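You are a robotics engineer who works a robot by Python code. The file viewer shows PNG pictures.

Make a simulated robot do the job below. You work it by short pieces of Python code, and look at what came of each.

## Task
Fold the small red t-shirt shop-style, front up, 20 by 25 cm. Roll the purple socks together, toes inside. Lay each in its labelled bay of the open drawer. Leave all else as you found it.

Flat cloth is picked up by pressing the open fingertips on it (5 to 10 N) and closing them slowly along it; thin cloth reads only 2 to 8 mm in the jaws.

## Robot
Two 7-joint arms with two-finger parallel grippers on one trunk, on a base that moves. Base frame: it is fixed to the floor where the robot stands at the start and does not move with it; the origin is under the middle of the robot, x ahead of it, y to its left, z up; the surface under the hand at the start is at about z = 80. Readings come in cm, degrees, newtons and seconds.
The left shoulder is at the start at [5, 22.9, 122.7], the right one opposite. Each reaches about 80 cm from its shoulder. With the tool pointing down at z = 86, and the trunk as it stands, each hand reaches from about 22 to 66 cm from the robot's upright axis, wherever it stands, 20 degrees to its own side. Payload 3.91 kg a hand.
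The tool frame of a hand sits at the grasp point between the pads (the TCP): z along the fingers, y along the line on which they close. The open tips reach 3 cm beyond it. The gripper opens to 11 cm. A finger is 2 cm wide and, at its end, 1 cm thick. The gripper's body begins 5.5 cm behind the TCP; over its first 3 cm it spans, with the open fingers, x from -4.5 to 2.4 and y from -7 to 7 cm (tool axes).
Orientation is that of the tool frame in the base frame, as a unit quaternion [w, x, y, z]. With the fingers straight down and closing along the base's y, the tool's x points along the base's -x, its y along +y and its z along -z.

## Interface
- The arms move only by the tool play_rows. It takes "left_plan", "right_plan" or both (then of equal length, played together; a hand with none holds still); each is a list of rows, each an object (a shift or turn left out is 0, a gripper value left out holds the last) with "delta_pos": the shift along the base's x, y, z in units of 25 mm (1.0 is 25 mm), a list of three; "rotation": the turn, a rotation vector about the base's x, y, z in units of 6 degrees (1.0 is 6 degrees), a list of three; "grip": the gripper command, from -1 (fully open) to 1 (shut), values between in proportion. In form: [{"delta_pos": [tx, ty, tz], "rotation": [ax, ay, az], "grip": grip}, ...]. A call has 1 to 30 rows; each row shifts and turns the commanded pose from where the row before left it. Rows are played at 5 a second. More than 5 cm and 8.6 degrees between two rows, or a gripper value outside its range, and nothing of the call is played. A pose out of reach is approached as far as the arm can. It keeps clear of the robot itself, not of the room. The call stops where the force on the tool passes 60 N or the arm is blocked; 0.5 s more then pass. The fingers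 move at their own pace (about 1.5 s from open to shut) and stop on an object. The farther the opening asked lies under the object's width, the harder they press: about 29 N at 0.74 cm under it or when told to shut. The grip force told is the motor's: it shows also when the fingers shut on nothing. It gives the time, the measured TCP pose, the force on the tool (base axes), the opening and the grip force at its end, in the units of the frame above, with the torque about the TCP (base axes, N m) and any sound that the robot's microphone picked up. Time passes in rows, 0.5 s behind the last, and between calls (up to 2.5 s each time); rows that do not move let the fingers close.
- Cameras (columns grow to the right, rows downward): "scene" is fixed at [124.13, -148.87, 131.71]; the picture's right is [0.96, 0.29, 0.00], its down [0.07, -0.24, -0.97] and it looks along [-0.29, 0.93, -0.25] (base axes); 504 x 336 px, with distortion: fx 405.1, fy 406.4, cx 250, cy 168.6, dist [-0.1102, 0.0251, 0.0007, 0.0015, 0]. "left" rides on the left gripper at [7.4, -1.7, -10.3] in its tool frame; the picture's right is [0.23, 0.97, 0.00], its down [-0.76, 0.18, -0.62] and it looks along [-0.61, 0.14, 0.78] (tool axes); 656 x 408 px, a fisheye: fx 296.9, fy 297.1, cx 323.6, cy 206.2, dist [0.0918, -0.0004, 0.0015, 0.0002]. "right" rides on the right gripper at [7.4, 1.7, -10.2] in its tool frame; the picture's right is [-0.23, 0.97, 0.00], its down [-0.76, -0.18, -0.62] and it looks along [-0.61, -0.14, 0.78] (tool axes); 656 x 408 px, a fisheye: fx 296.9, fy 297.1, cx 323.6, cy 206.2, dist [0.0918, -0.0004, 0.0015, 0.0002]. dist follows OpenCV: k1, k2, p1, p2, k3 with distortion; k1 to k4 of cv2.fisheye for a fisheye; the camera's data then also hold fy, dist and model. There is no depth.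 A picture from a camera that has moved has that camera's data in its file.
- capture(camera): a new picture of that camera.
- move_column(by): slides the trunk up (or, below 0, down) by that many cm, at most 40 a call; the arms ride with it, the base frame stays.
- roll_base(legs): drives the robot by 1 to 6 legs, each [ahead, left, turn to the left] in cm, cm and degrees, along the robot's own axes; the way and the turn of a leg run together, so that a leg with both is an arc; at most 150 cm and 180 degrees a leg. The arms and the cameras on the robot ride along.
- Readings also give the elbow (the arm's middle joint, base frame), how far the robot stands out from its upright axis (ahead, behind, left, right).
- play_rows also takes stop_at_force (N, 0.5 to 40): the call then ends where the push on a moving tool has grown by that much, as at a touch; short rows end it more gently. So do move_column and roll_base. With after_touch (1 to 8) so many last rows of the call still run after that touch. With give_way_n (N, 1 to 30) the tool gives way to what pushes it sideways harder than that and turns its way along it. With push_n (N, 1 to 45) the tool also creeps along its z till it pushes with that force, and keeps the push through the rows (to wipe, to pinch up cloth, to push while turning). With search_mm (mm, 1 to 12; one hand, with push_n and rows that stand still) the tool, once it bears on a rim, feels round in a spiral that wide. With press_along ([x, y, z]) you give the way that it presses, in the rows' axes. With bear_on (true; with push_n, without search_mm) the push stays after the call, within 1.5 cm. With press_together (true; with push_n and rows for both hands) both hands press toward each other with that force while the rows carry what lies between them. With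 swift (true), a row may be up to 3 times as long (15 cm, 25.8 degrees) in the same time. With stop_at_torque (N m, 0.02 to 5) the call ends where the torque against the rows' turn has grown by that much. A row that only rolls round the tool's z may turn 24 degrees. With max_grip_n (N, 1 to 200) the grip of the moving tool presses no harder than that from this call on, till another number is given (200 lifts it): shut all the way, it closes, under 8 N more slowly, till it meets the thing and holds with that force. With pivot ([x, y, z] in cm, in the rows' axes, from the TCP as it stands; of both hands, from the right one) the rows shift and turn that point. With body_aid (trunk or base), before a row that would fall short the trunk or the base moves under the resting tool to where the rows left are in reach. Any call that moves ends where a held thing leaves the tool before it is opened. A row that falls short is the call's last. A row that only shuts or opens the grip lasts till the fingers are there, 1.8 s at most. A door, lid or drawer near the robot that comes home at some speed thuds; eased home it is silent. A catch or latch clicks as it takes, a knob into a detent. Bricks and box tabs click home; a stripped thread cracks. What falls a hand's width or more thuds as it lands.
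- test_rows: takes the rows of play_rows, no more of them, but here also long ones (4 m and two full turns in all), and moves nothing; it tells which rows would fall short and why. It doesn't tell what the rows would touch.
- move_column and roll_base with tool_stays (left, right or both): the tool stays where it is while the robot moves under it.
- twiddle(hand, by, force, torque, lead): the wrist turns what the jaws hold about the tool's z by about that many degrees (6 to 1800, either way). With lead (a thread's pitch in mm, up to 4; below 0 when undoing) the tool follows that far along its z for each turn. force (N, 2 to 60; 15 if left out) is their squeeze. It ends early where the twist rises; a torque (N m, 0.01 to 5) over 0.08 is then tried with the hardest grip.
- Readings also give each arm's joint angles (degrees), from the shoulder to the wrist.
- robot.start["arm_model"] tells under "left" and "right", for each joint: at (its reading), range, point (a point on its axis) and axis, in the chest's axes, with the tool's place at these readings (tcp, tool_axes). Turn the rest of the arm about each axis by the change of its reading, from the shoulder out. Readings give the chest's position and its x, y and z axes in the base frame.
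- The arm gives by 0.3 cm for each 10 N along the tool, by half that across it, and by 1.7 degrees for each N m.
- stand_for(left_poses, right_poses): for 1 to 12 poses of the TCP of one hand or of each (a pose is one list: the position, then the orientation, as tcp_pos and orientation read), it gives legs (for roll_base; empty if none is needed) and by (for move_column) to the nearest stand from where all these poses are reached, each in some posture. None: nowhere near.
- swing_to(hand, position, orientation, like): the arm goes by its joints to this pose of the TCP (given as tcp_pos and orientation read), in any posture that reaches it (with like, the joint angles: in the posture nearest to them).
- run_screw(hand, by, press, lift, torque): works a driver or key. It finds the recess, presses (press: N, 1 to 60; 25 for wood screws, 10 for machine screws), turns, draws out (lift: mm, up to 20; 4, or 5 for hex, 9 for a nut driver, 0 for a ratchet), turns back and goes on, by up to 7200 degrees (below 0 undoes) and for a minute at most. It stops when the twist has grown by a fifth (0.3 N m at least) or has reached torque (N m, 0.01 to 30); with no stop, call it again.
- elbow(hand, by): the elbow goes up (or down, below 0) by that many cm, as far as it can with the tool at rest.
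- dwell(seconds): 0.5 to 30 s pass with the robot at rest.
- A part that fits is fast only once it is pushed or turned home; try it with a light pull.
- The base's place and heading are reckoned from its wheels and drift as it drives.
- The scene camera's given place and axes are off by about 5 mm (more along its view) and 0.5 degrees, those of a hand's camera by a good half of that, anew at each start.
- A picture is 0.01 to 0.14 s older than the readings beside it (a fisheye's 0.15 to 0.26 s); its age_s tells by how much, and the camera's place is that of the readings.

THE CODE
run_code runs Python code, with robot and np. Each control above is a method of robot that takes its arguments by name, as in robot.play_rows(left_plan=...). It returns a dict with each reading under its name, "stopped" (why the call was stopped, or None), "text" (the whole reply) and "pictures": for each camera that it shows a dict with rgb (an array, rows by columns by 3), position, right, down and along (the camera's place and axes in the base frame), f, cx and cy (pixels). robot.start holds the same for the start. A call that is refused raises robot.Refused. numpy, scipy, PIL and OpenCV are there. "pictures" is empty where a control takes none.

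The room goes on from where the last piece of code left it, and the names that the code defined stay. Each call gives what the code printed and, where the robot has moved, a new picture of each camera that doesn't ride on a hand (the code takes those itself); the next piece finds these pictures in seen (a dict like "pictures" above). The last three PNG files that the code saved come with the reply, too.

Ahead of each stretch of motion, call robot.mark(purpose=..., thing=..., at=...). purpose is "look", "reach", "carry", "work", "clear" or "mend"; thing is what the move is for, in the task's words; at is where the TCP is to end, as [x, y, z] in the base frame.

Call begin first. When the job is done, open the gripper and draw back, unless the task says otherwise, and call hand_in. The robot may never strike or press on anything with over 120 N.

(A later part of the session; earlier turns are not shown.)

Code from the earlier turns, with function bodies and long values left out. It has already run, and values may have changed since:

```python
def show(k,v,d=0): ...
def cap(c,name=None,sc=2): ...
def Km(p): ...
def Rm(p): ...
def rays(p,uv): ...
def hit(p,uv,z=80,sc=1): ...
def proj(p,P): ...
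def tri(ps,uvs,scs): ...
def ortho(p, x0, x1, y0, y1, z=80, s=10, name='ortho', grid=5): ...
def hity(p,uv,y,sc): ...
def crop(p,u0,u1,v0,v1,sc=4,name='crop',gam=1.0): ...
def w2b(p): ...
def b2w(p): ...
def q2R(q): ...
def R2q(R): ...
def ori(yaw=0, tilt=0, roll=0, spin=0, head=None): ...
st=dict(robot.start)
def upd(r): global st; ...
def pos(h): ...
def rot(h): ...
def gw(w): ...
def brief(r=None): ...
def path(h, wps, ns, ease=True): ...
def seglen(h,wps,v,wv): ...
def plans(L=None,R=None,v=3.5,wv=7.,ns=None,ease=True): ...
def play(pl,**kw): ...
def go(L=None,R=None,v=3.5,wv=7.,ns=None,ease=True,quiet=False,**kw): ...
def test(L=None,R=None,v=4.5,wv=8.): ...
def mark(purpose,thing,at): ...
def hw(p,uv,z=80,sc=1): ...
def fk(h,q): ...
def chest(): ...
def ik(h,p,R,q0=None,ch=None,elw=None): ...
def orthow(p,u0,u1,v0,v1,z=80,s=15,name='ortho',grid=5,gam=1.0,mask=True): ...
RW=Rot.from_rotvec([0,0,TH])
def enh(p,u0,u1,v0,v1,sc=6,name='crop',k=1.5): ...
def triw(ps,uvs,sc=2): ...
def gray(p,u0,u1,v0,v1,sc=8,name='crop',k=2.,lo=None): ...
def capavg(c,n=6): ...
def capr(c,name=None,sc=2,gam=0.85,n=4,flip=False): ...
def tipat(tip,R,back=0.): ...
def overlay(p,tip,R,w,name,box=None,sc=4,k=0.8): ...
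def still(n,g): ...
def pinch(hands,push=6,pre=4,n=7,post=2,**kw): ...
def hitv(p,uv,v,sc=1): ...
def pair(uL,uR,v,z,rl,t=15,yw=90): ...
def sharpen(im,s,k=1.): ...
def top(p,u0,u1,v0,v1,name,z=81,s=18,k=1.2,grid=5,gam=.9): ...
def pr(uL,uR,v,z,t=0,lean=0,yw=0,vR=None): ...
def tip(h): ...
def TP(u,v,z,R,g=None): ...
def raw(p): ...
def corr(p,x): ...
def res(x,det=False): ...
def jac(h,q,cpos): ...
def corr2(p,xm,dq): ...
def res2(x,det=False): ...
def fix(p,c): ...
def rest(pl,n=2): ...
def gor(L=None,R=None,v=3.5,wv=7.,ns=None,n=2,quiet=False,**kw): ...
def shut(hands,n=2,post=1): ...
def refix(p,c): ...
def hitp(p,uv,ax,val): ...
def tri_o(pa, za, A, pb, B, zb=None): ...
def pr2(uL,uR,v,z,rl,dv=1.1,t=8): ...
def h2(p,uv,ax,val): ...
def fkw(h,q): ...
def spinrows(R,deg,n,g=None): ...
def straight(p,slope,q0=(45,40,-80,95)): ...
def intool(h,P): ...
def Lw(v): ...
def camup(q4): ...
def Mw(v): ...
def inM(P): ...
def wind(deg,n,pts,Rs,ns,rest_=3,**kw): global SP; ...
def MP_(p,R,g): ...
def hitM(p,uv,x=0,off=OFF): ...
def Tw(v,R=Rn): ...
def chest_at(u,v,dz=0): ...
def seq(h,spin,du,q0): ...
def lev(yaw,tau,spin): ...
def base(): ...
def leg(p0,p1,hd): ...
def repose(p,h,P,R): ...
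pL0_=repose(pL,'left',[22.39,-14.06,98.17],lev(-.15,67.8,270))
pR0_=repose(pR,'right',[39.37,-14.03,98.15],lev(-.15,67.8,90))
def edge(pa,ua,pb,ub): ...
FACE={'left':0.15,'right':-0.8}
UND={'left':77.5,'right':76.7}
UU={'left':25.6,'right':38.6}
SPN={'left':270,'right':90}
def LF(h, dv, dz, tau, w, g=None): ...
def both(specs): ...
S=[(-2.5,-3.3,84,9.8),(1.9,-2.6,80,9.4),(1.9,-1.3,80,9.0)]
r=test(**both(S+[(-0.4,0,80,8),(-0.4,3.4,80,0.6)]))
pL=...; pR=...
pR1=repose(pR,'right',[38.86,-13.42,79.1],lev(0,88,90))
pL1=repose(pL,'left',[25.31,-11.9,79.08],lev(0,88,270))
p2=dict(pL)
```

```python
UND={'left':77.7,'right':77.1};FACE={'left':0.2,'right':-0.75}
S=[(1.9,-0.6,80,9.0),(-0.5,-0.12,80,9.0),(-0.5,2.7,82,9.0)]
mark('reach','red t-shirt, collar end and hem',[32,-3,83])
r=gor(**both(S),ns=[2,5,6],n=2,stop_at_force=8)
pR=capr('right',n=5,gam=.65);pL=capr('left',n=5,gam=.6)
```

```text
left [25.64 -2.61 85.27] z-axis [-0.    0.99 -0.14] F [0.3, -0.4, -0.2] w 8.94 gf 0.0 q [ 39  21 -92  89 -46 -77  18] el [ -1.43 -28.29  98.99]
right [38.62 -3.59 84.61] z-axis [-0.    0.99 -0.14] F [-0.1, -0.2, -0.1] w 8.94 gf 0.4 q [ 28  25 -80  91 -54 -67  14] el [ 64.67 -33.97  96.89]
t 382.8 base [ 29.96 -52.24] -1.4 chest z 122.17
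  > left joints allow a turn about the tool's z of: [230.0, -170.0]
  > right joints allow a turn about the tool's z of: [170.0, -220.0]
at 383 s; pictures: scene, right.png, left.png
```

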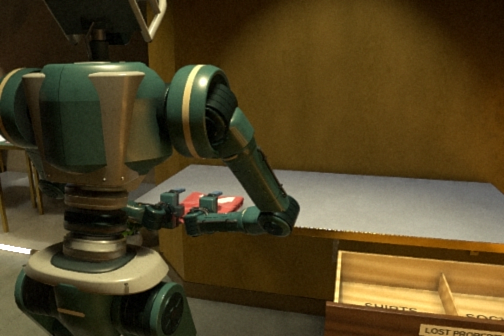

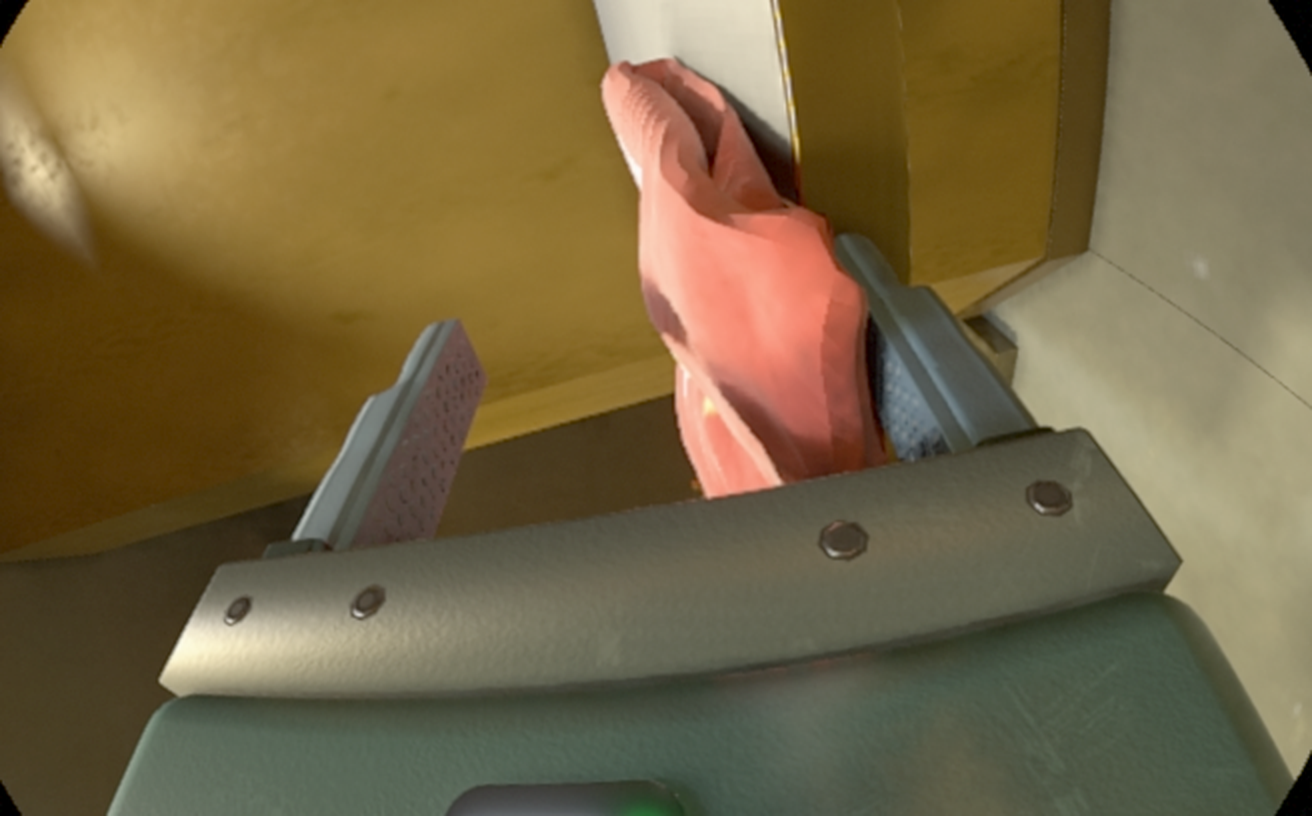

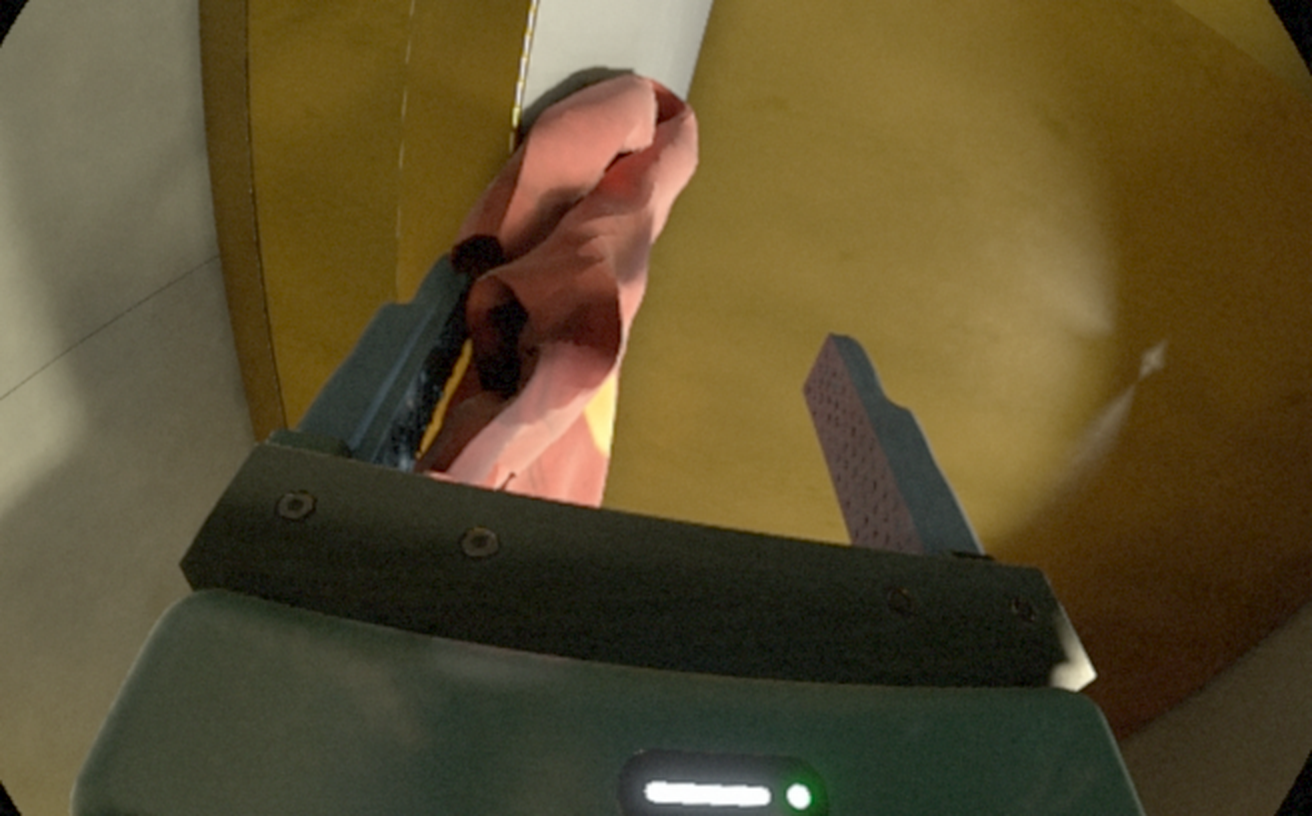

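```python
pR=capavg('right',10);pL=capavg('left',12);pS=capavg('scene',8)
p2=dict(pL);p2['rgb']=(255*(pL['rgb']/255.)**0.45).astype(np.uint8);enh(p2,185,345,60,255,sc=5,name='crop',k=2)
enh(pR,320,480,60,255,sc=5,name='crop2',k=2)
enh(pS,150,260,175,250,sc=9,name='crop3',k=0.8)
for x in (22.9,24.5): print(hitp(pL,(227,128),0,x))
for uv in ((402,103),(414,110),(432,145),(400,100)): print(hitp(pR,uv,0,41.3))
```

```text
[[22.9  -4.   81.04]]
[[24.5  -0.92 79.83]]
[[41.3  -3.11 80.49]]
[[41.3  -4.05 80.37]]
[[41.3  -6.76 80.92]]
[[41.3  -2.75 80.44]]
at 383 s; pictures: crop.png, crop2.png, crop3.png
```

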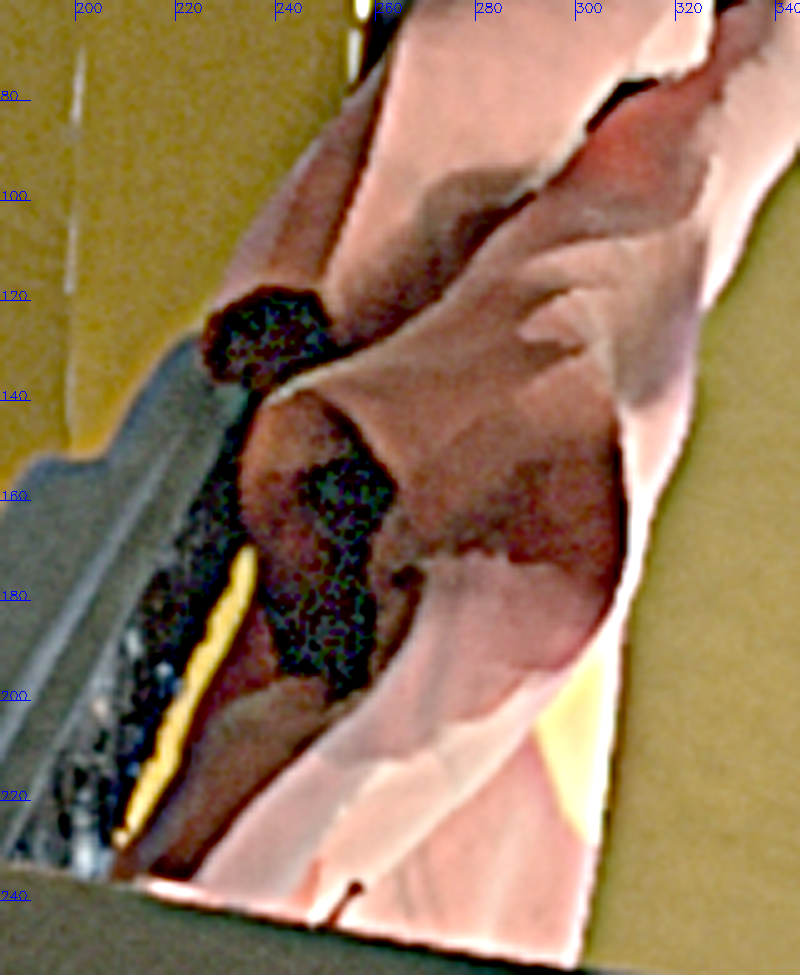

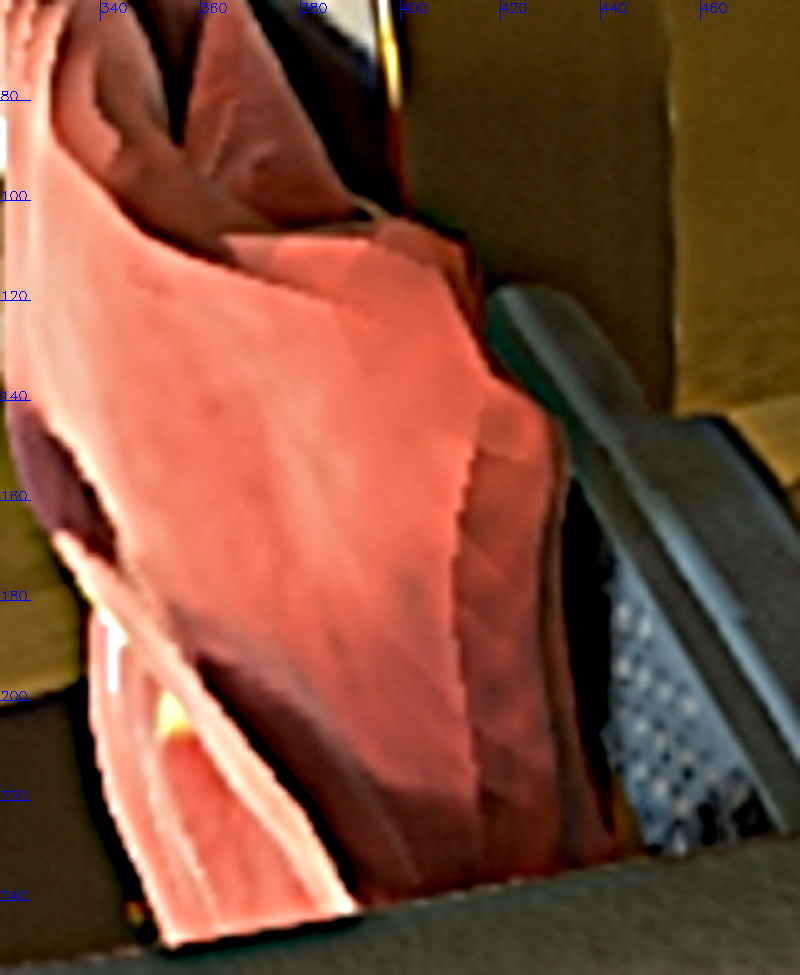

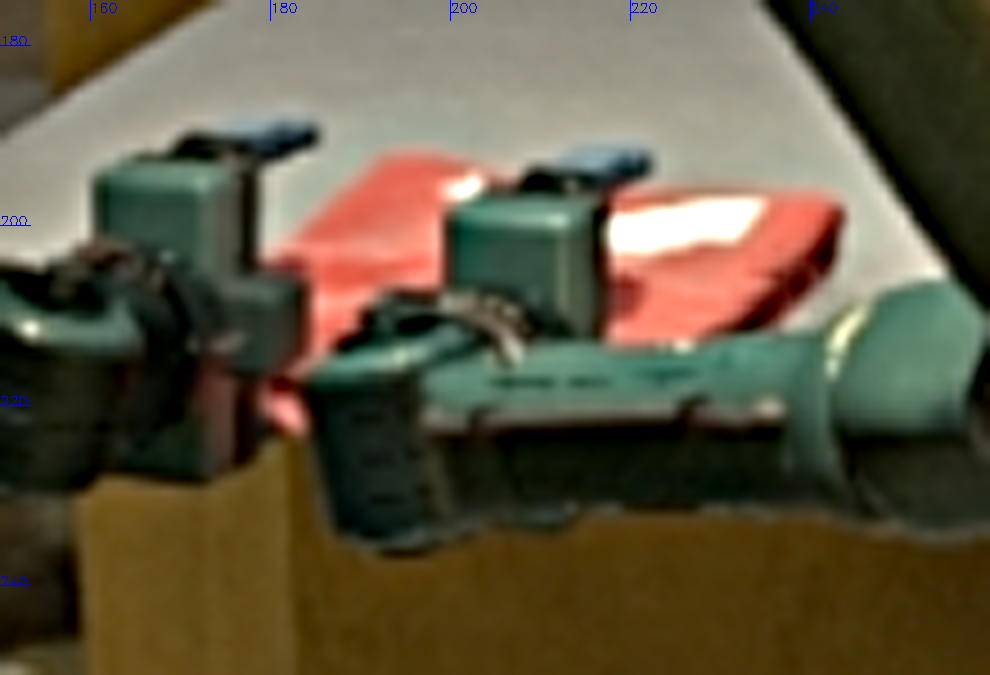

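```python
mark('reach','red t-shirt, collar end and hem',[32,-3.5,81.5])
pl=plans(**both([(-0.45,3.3,82,0.7,1.0)]),ns=[7],ease=False)
for k in pl:
    gs=[r_['grip'] for r_ in pl[k]]
    pl[k]=[dict(delta_pos=[0,0,0],rotation=[0,0,0],grip=gs[0])]+[dict(r_,grip=g) for r_,g in zip(pl[k],gs[1:]+[1.0])]+still(2,1)
r=play(pl);brief(r)
pR=capr('right',n=3,gam=.65);pL=capr('left',n=3,gam=.6)
```

```text
left [25.62 -3.21 81.74] z-axis [-0.    0.99 -0.14] F [0.0, -0.2, 0.2] w 0.78 gf 27.0 q [ 36  19 -93  82 -49 -75  23] el [ -0.27 -29.25  97.88]
right [38.52 -4.28 81.15] z-axis [ 0.    0.99 -0.14] F [0.0, -0.3, 0.3] w 0.81 gf 24.3 q [ 28  22 -83  84 -58 -67  20] el [ 63.45 -34.3   96.19]
t 385.2 base [ 29.96 -52.24] -1.4 chest z 122.21
  > left joints allow a turn about the tool's z of: [230.0, -160.0]
  > right joints allow a turn about the tool's z of: [160.0, -230.0]
at 385 s; pictures: scene, right.png, left.png
```

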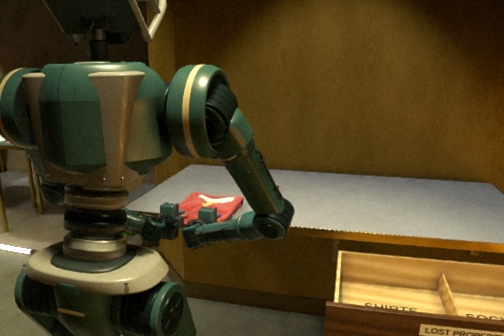

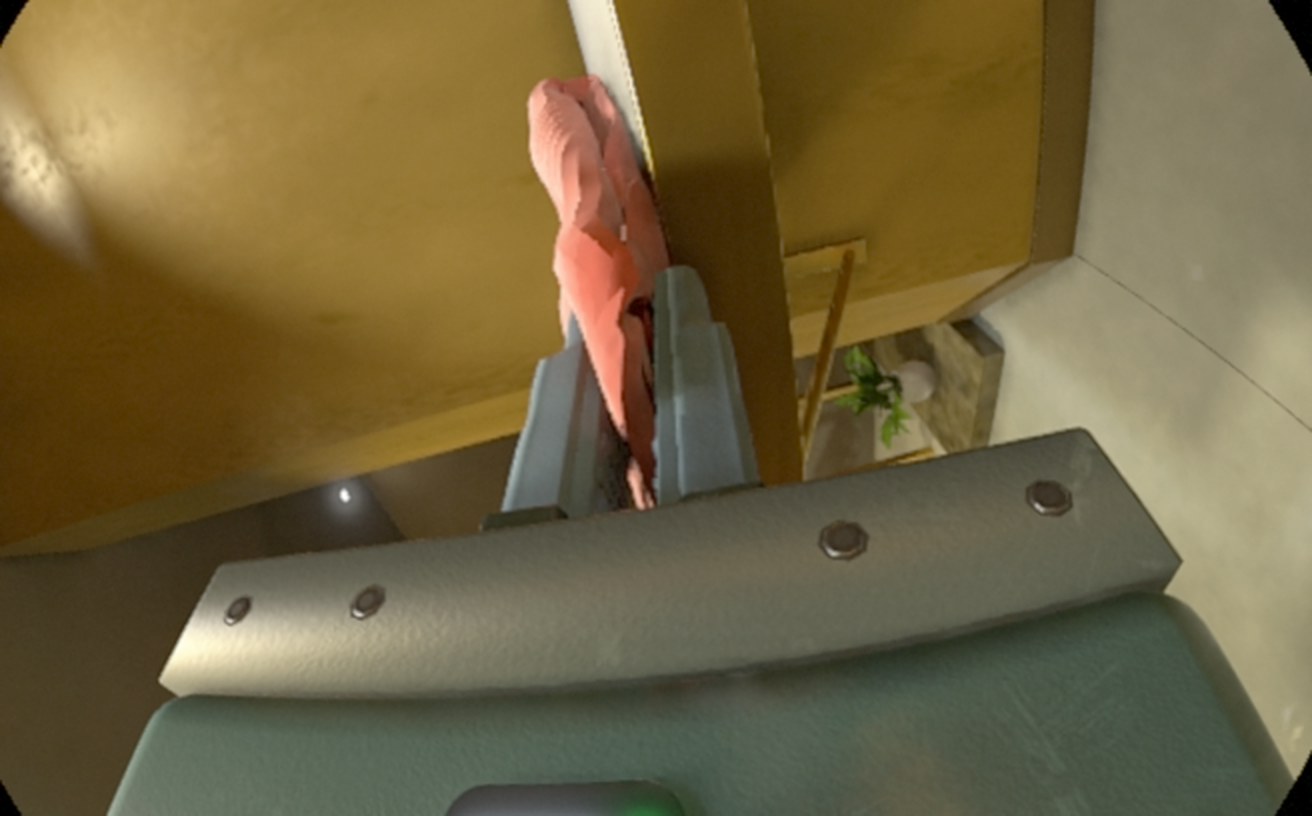

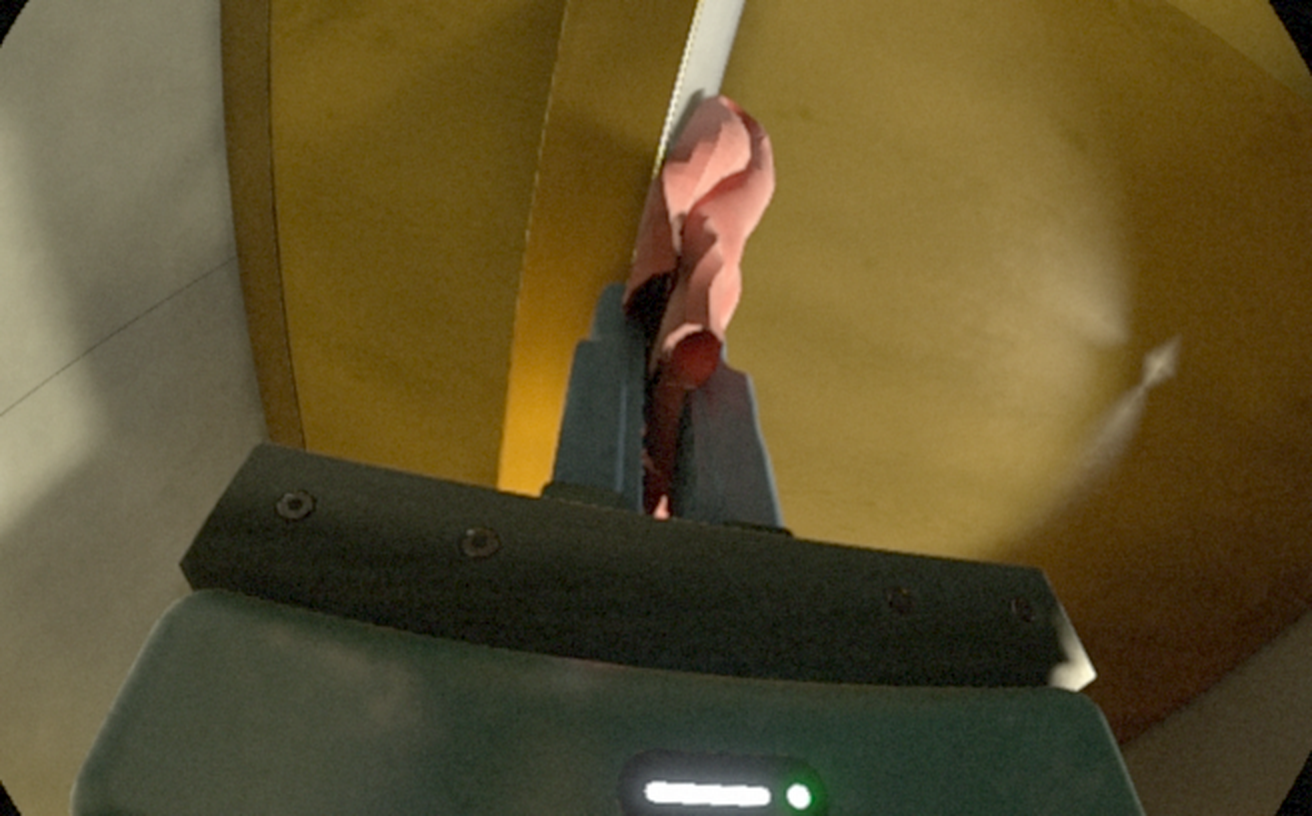

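```python
tl0,tr0=tip('left'),tip('right');print(tl0,tr0)
def pairW(d,tau,g=None,base_=None):
    a,b=base_ or (tl0,tr0)
    return TP(*(a+d),lev(0,tau,270),g),TP(*(b+d),lev(0,tau,90),g)
def seqW(lst,base_=None):
    ps=[pairW(np.array(s[0],float),*s[1:],base_=base_) for s in lst];return dict(L=[p[0] for p in ps],R=[p[1] for p in ps])
S=[((0,0.8,3),76),((0,4,11),60),((0,4,18),50),((0,1,22.5),48)]
r=test(**seqW(S))
if 'every row' in r['text']:
    mark('carry','red t-shirt to the SHIRTS bay',[32,-2,106])
    gor(**seqW(S),v=2.0,wv=5,n=3)
    pR=capr('right',n=2,gam=.7);pL=capr('left',n=2,gam=.65);pS=capavg('scene',5)
    enh(pS,140,270,120,240,sc=8,name='crop3',k=0.8)
```

```text
[25.62 -0.24 81.32] [38.52 -1.31 80.74]
every row is in reach
left [ 25.64  -1.48 105.93] z-axis [-0.    0.74 -0.67] F [0.2, 0.1, 0.0] w 0.78 gf 26.8 q [ 63  23 -68 114  22 -99 -19] el [ -2.53 -20.43 109.4 ]
right [ 38.61  -2.46 105.29] z-axis [-0.    0.74 -0.67] F [1.4, -0.2, -0.1] w 0.81 gf 25.2 q [ 54  25 -60 118  18 -98 -27] el [ 65.08 -24.19 106.  ]
t 388.7 base [ 29.96 -52.24] -1.4 chest z 122.15
  > left joints allow a turn about the tool's z of: [210.0, -170.0]
  > right joints allow a turn about the tool's z of: [150.0, -210.0]
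at 392 s; pictures: scene, right.png, left.png, crop3.png
```

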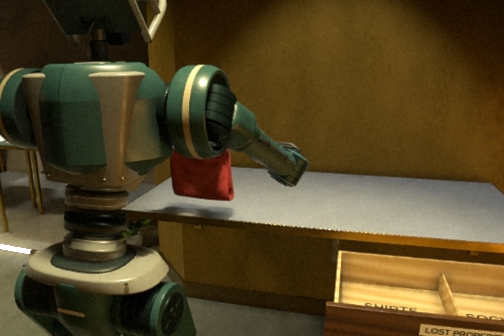

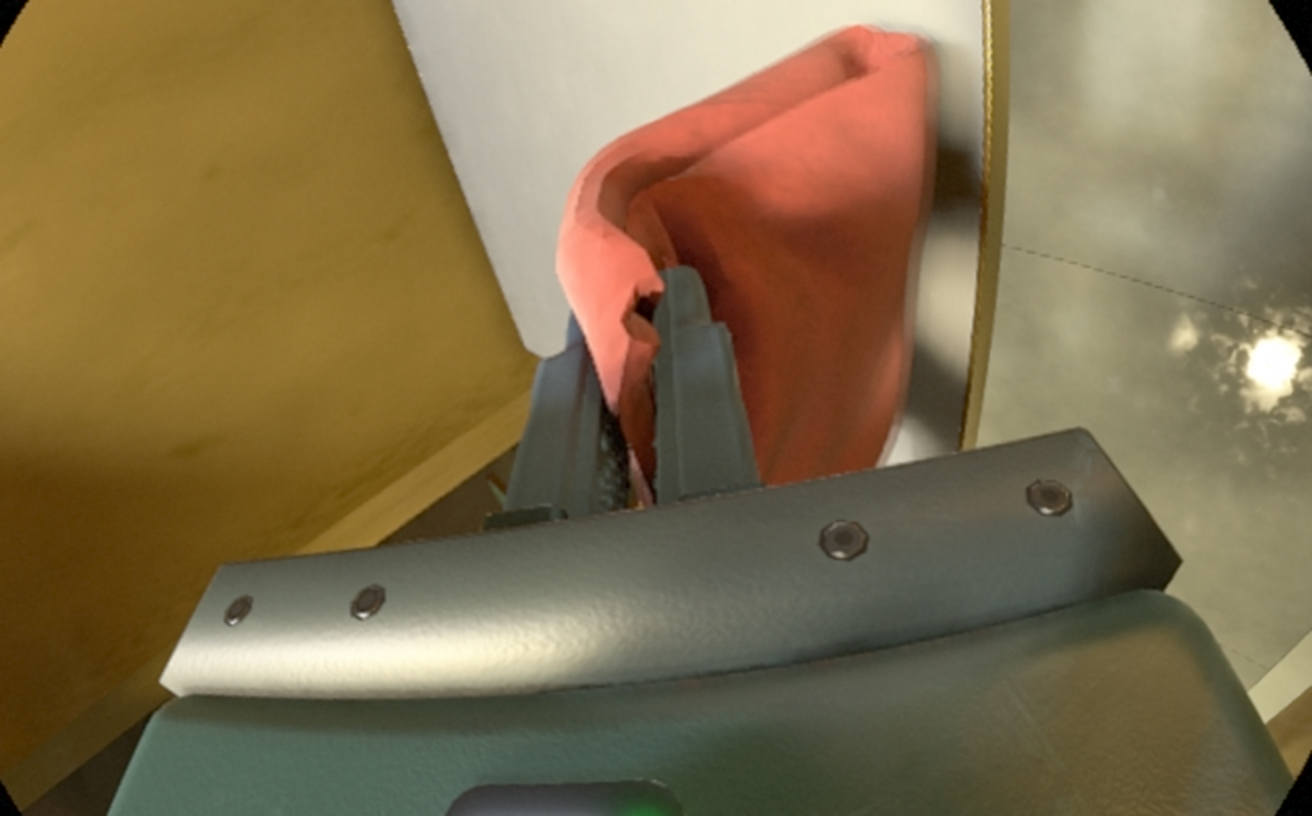

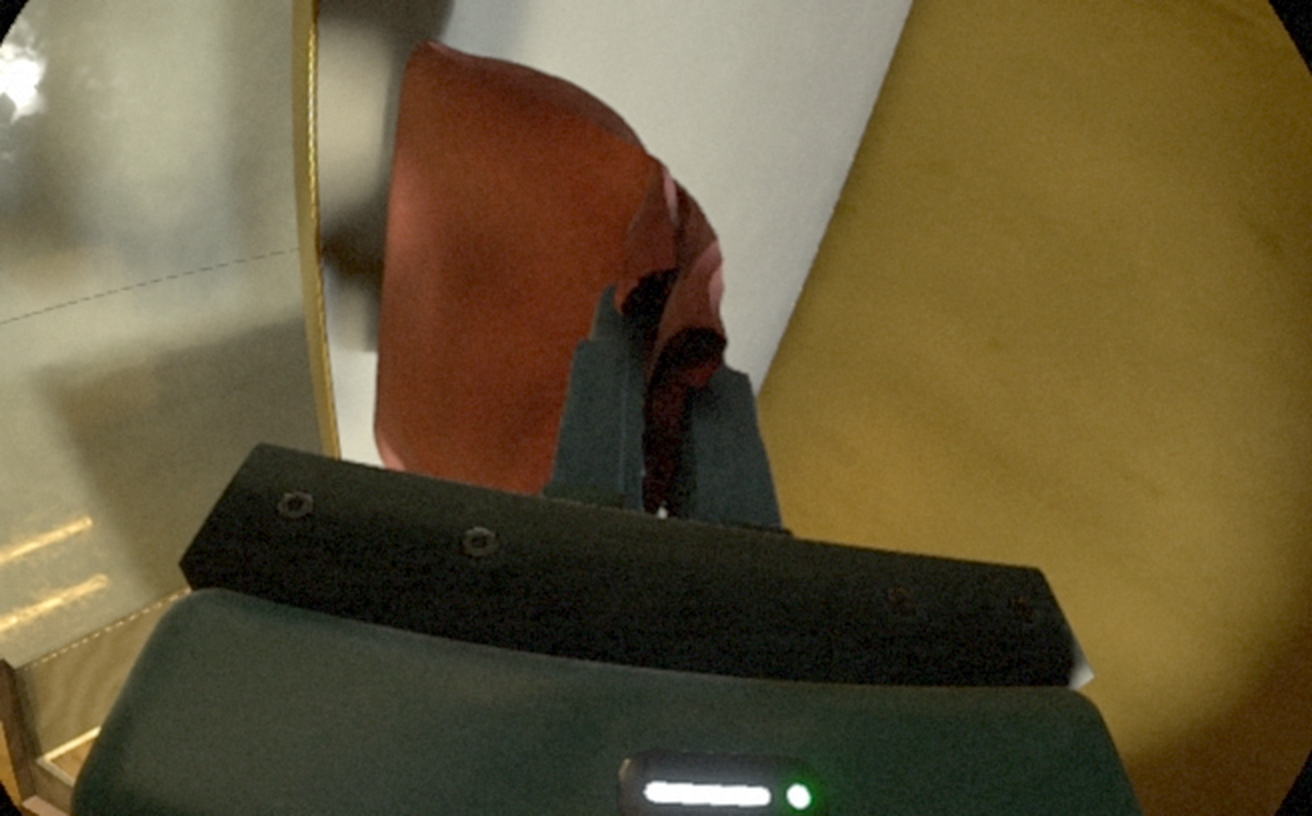

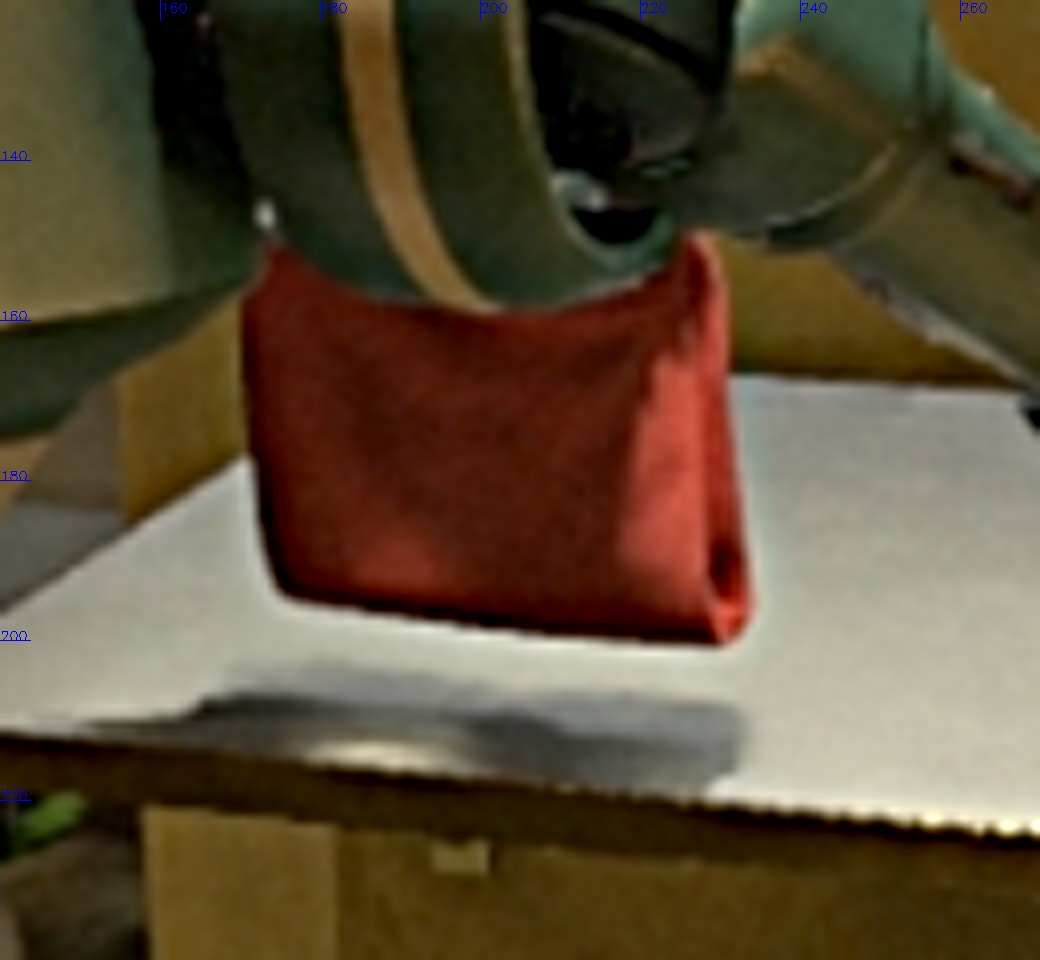

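```python
b,hd=base();L1=leg(b,(46,-60),hd);L2=leg((46,-60),(95,-60.5),hd);print(L1,L2)
mark('carry','red t-shirt to the SHIRTS bay',[97.5,-10,105.5])
r=upd(robot.roll_base(legs=[L1,L2]));brief(r);print(st['stands out'])
pR=capr('right',n=2,gam=.8);pL=capr('left',n=2,gam=.8)
```

```text
[-7.367300281296368, -16.220145918813387, 0] [0.6973259845894177, -48.997589088354296, 0]
left [ 91.9   -9.85 105.85] z-axis [ 0.    0.74 -0.67] F [0.2, 0.4, 0.5] w 0.78 gf 26.1 q [ 62  23 -68 114  22 -98 -19] el [ 63.55 -28.6  109.32]
right [104.91 -10.96 105.29] z-axis [ 0.    0.74 -0.67] F [1.6, -0.1, 0.0] w 0.81 gf 24.7 q [ 54  25 -60 118  18 -98 -27] el [131.22 -32.86 106.  ]
t 398.3 base [ 96.29 -60.96] -1.9 chest z 122.15
[54.0, 30.0, 40.0, 41.0]
at 398 s; pictures: scene, right.png, left.png
```

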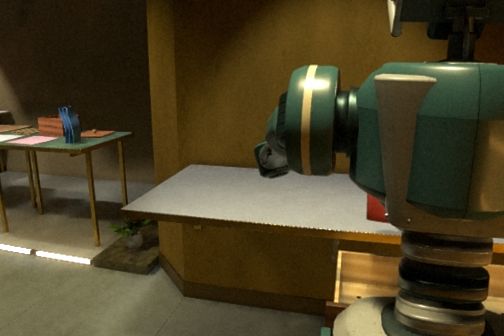

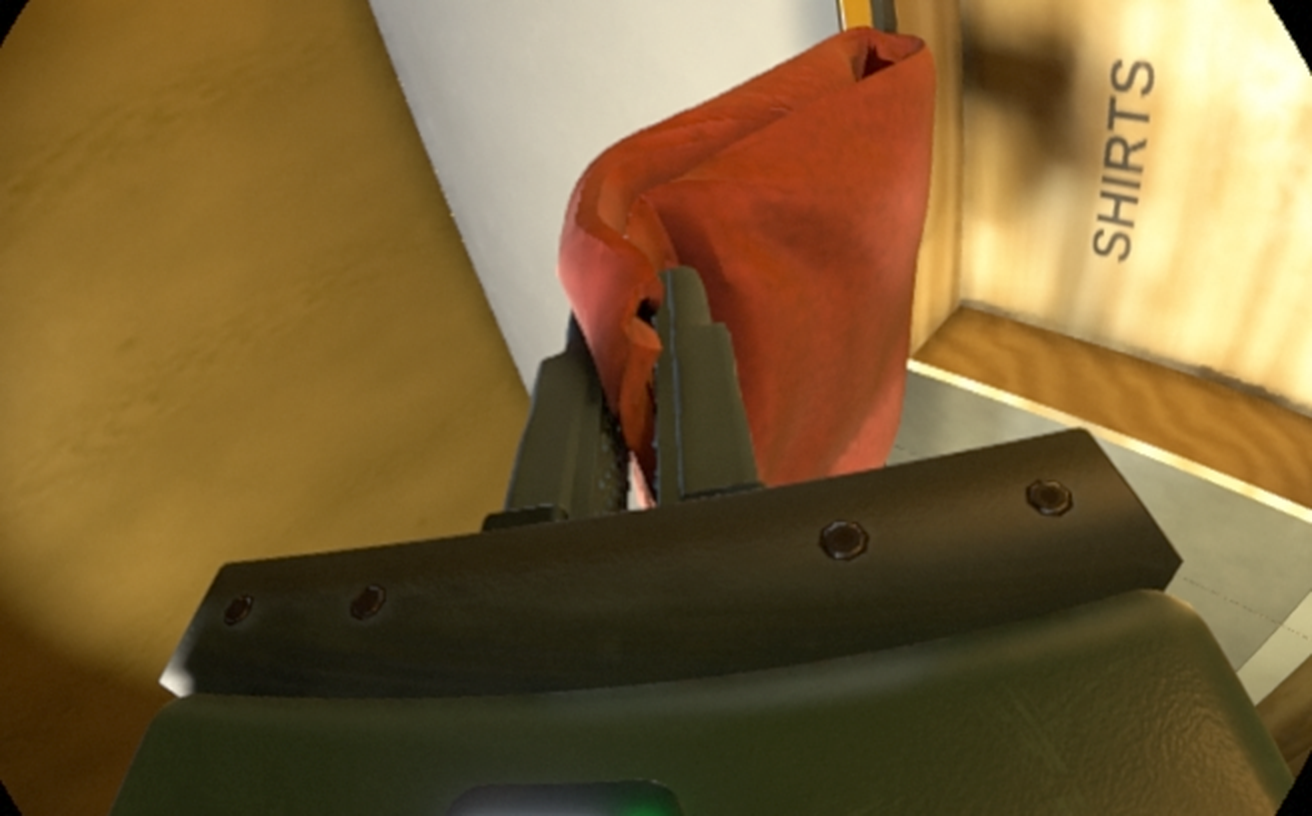

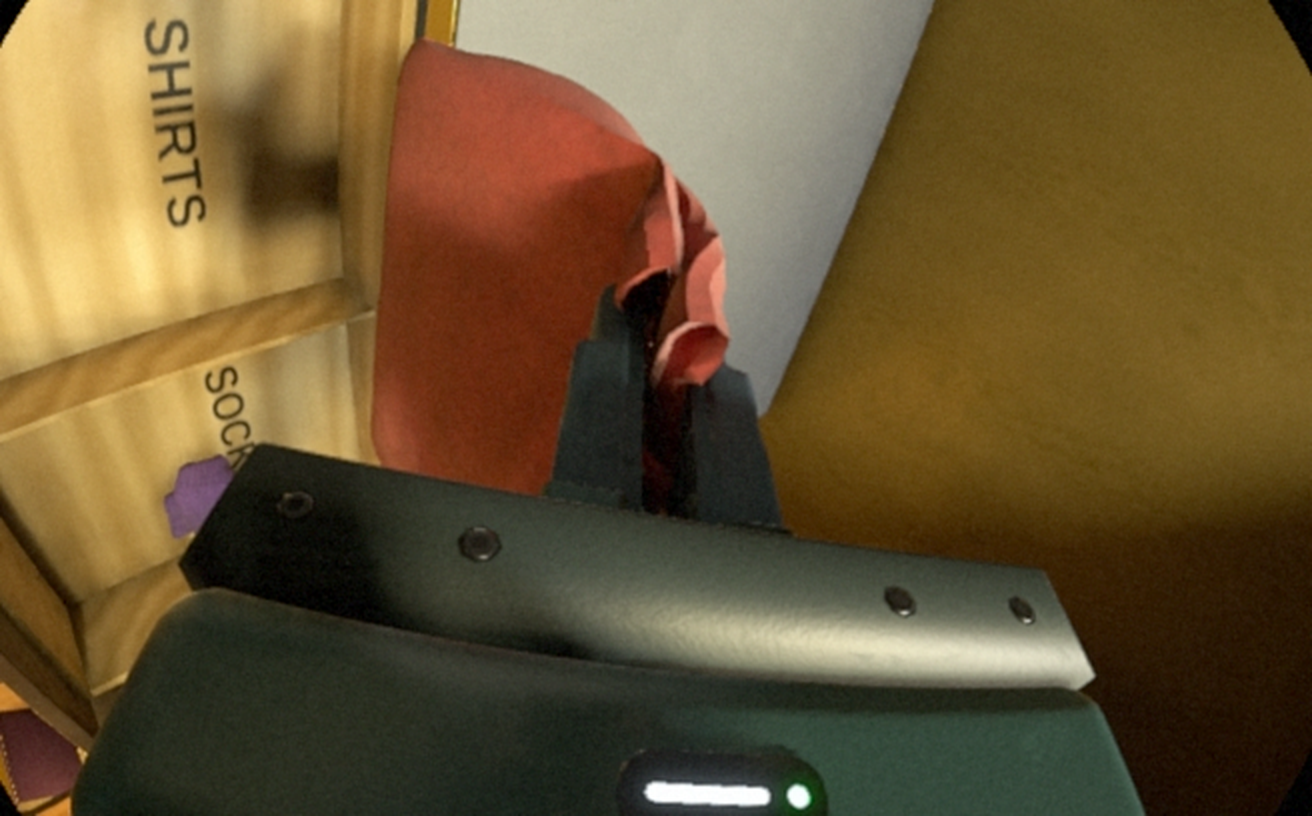

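```python
pR=capavg('right',5);pL=capavg('left',5)
def H(p,uv,z): return hw(p,np.array(uv)/2,z)[0].round(1)
print('R floor',[H(pR,u,60.9) for u in [(962,305),(1312,412),(958,2)]])
print('R left top',[H(pR,u,71.5) for u in [(908,365),(1312,540)]],'table edge',H(pR,(838,5),79.6))
print('L floor',[H(pL,u,61.6) for u in [(343,277),(2,380),(341,2),(75,607),(2,505),(175,570)]])
print('L div top',[H(pL,u,69.3) for u in [(372,313),(2,440)]],'table edge',H(pL,(458,5),80.4))
print('S label',triw([pR,pL],[(1112,255),(168,25)]),triw([pR,pL],[(1132,62),(187,222)]))
print('fold corners',triw([pR,pL],[(925,42),(385,462)]),triw([pR,pL],[(885,465),(412,50)]))
for uv in ((925,42),(860,27)): print(hitp(pR,np.array(uv)/2,2,86.5))
print(tip('left'),tip('right'))
top(pL,78,142,-40,6,'top',z=61.6,s=16,grid=5)
```

```text
R floor [array([81. ,  0.2, 60.9]), array([ 81.3, -31.3,  60.9]), array([108.1,   0.6,  60.9])]
R left top [array([80.3,  0.5, 71.5]), array([ 78.5, -33.2,  71.5])] table edge [109.7  -0.2  79.6]
L floor [array([112.8,   1.9,  61.6]), array([112.6, -28.5,  61.6]), array([88.3,  1.8, 61.6]), array([139.4, -33.4,  61.6]), array([123.8, -33.5,  61.6]), array([141. , -22.3,  61.6])]
L div top [array([112.5,   1.2,  69.3]), array([112.5, -28.8,  69.3])] table edge [86.6  0.7 80.4]
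S label (array([ 89.49, -11.9 ,  61.31]), [array([-10.,  -2.]), array([-12.,   1.])]) (array([104.27, -11.89,  61.26]), [array([-9., -1.]), array([-8.,  1.])])
fold corners (array([108.78,  -8.78,  88.86]), [array([-19.,   1.]), array([-13.,   1.])]) (array([87.61, -7.39, 89.68]), [array([-7., -1.]), array([-10.,  -1.])])
[[108.49  -8.44  86.5 ]]
[[109.18  -5.54  86.5 ]]
[ 91.91  -7.63 103.84] [104.92  -8.74 103.28]
at 398 s; pictures: top.png
```

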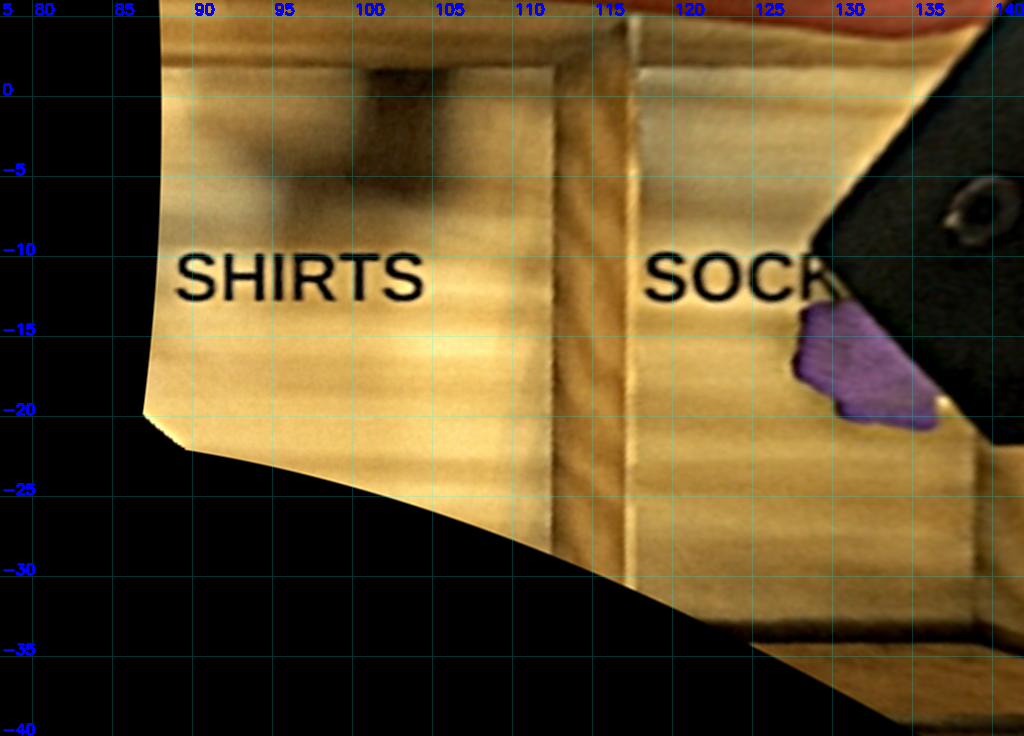

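```python
print(hitp(pR,np.array((908,365))/2,0,80.6),hitp(pR,np.array((1312,540))/2,0,80.6))
tl1,tr1=tip('left'),tip('right');B1=(tl1-tr1,np.zeros(3))   # waypoints are the right hand's tips
S=[((105.5,-6.2,92),46),((105.5,-6.0,79.5),45),((105.5,-11.5,73.2),42),((105.5,-17.5,67.3),35),((105.5,-20.6,64.2),29)]
S2=[((105.5,-21,65),25,gw(5)),((105.5,-23.5,69),12,gw(5))]
r=test(**seqW(S+S2,B1))
if 'every row' in r['text']:
    mark('carry','red t-shirt to the SHIRTS bay',[99,-21.5,67])
    go(**seqW(S[:2],B1),v=2.6,wv=5,quiet=True)
    pR=capr('right',name='r1',n=1,gam=.8)
    r=gor(**seqW(S[2:],B1),v=1.5,wv=5,n=2)
    pR=capr('right',n=2,gam=.8);pL=capr('left',n=2,gam=.8)
```

```text
[[80.6   0.26 71.91]] [[ 80.6  -32.38  73.97]]
every row is in reach
left [ 92.47 -20.95  67.38] z-axis [-0.    0.48 -0.88] F [0.1, 0.4, 1.0] w 0.78 gf 27.1 q [ 30  16 -85  78   3 -62  -5] el [ 66.88 -39.58  96.71]
right [105.48 -21.97  66.87] z-axis [-0.    0.48 -0.88] F [2.3, 0.3, 0.4] w 0.81 gf 24.6 q [ 23  22 -76  82   0 -58 -14] el [129.29 -44.88  95.8 ]
t 405.4 base [ 96.28 -60.96] -1.9 chest z 122.73
  > left joints allow a turn about the tool's z of: [210.0, -130.0]
  > right joints allow a turn about the tool's z of: [120.0, -210.0]
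at 408 s; pictures: scene, r1.png, right.png, left.png
```

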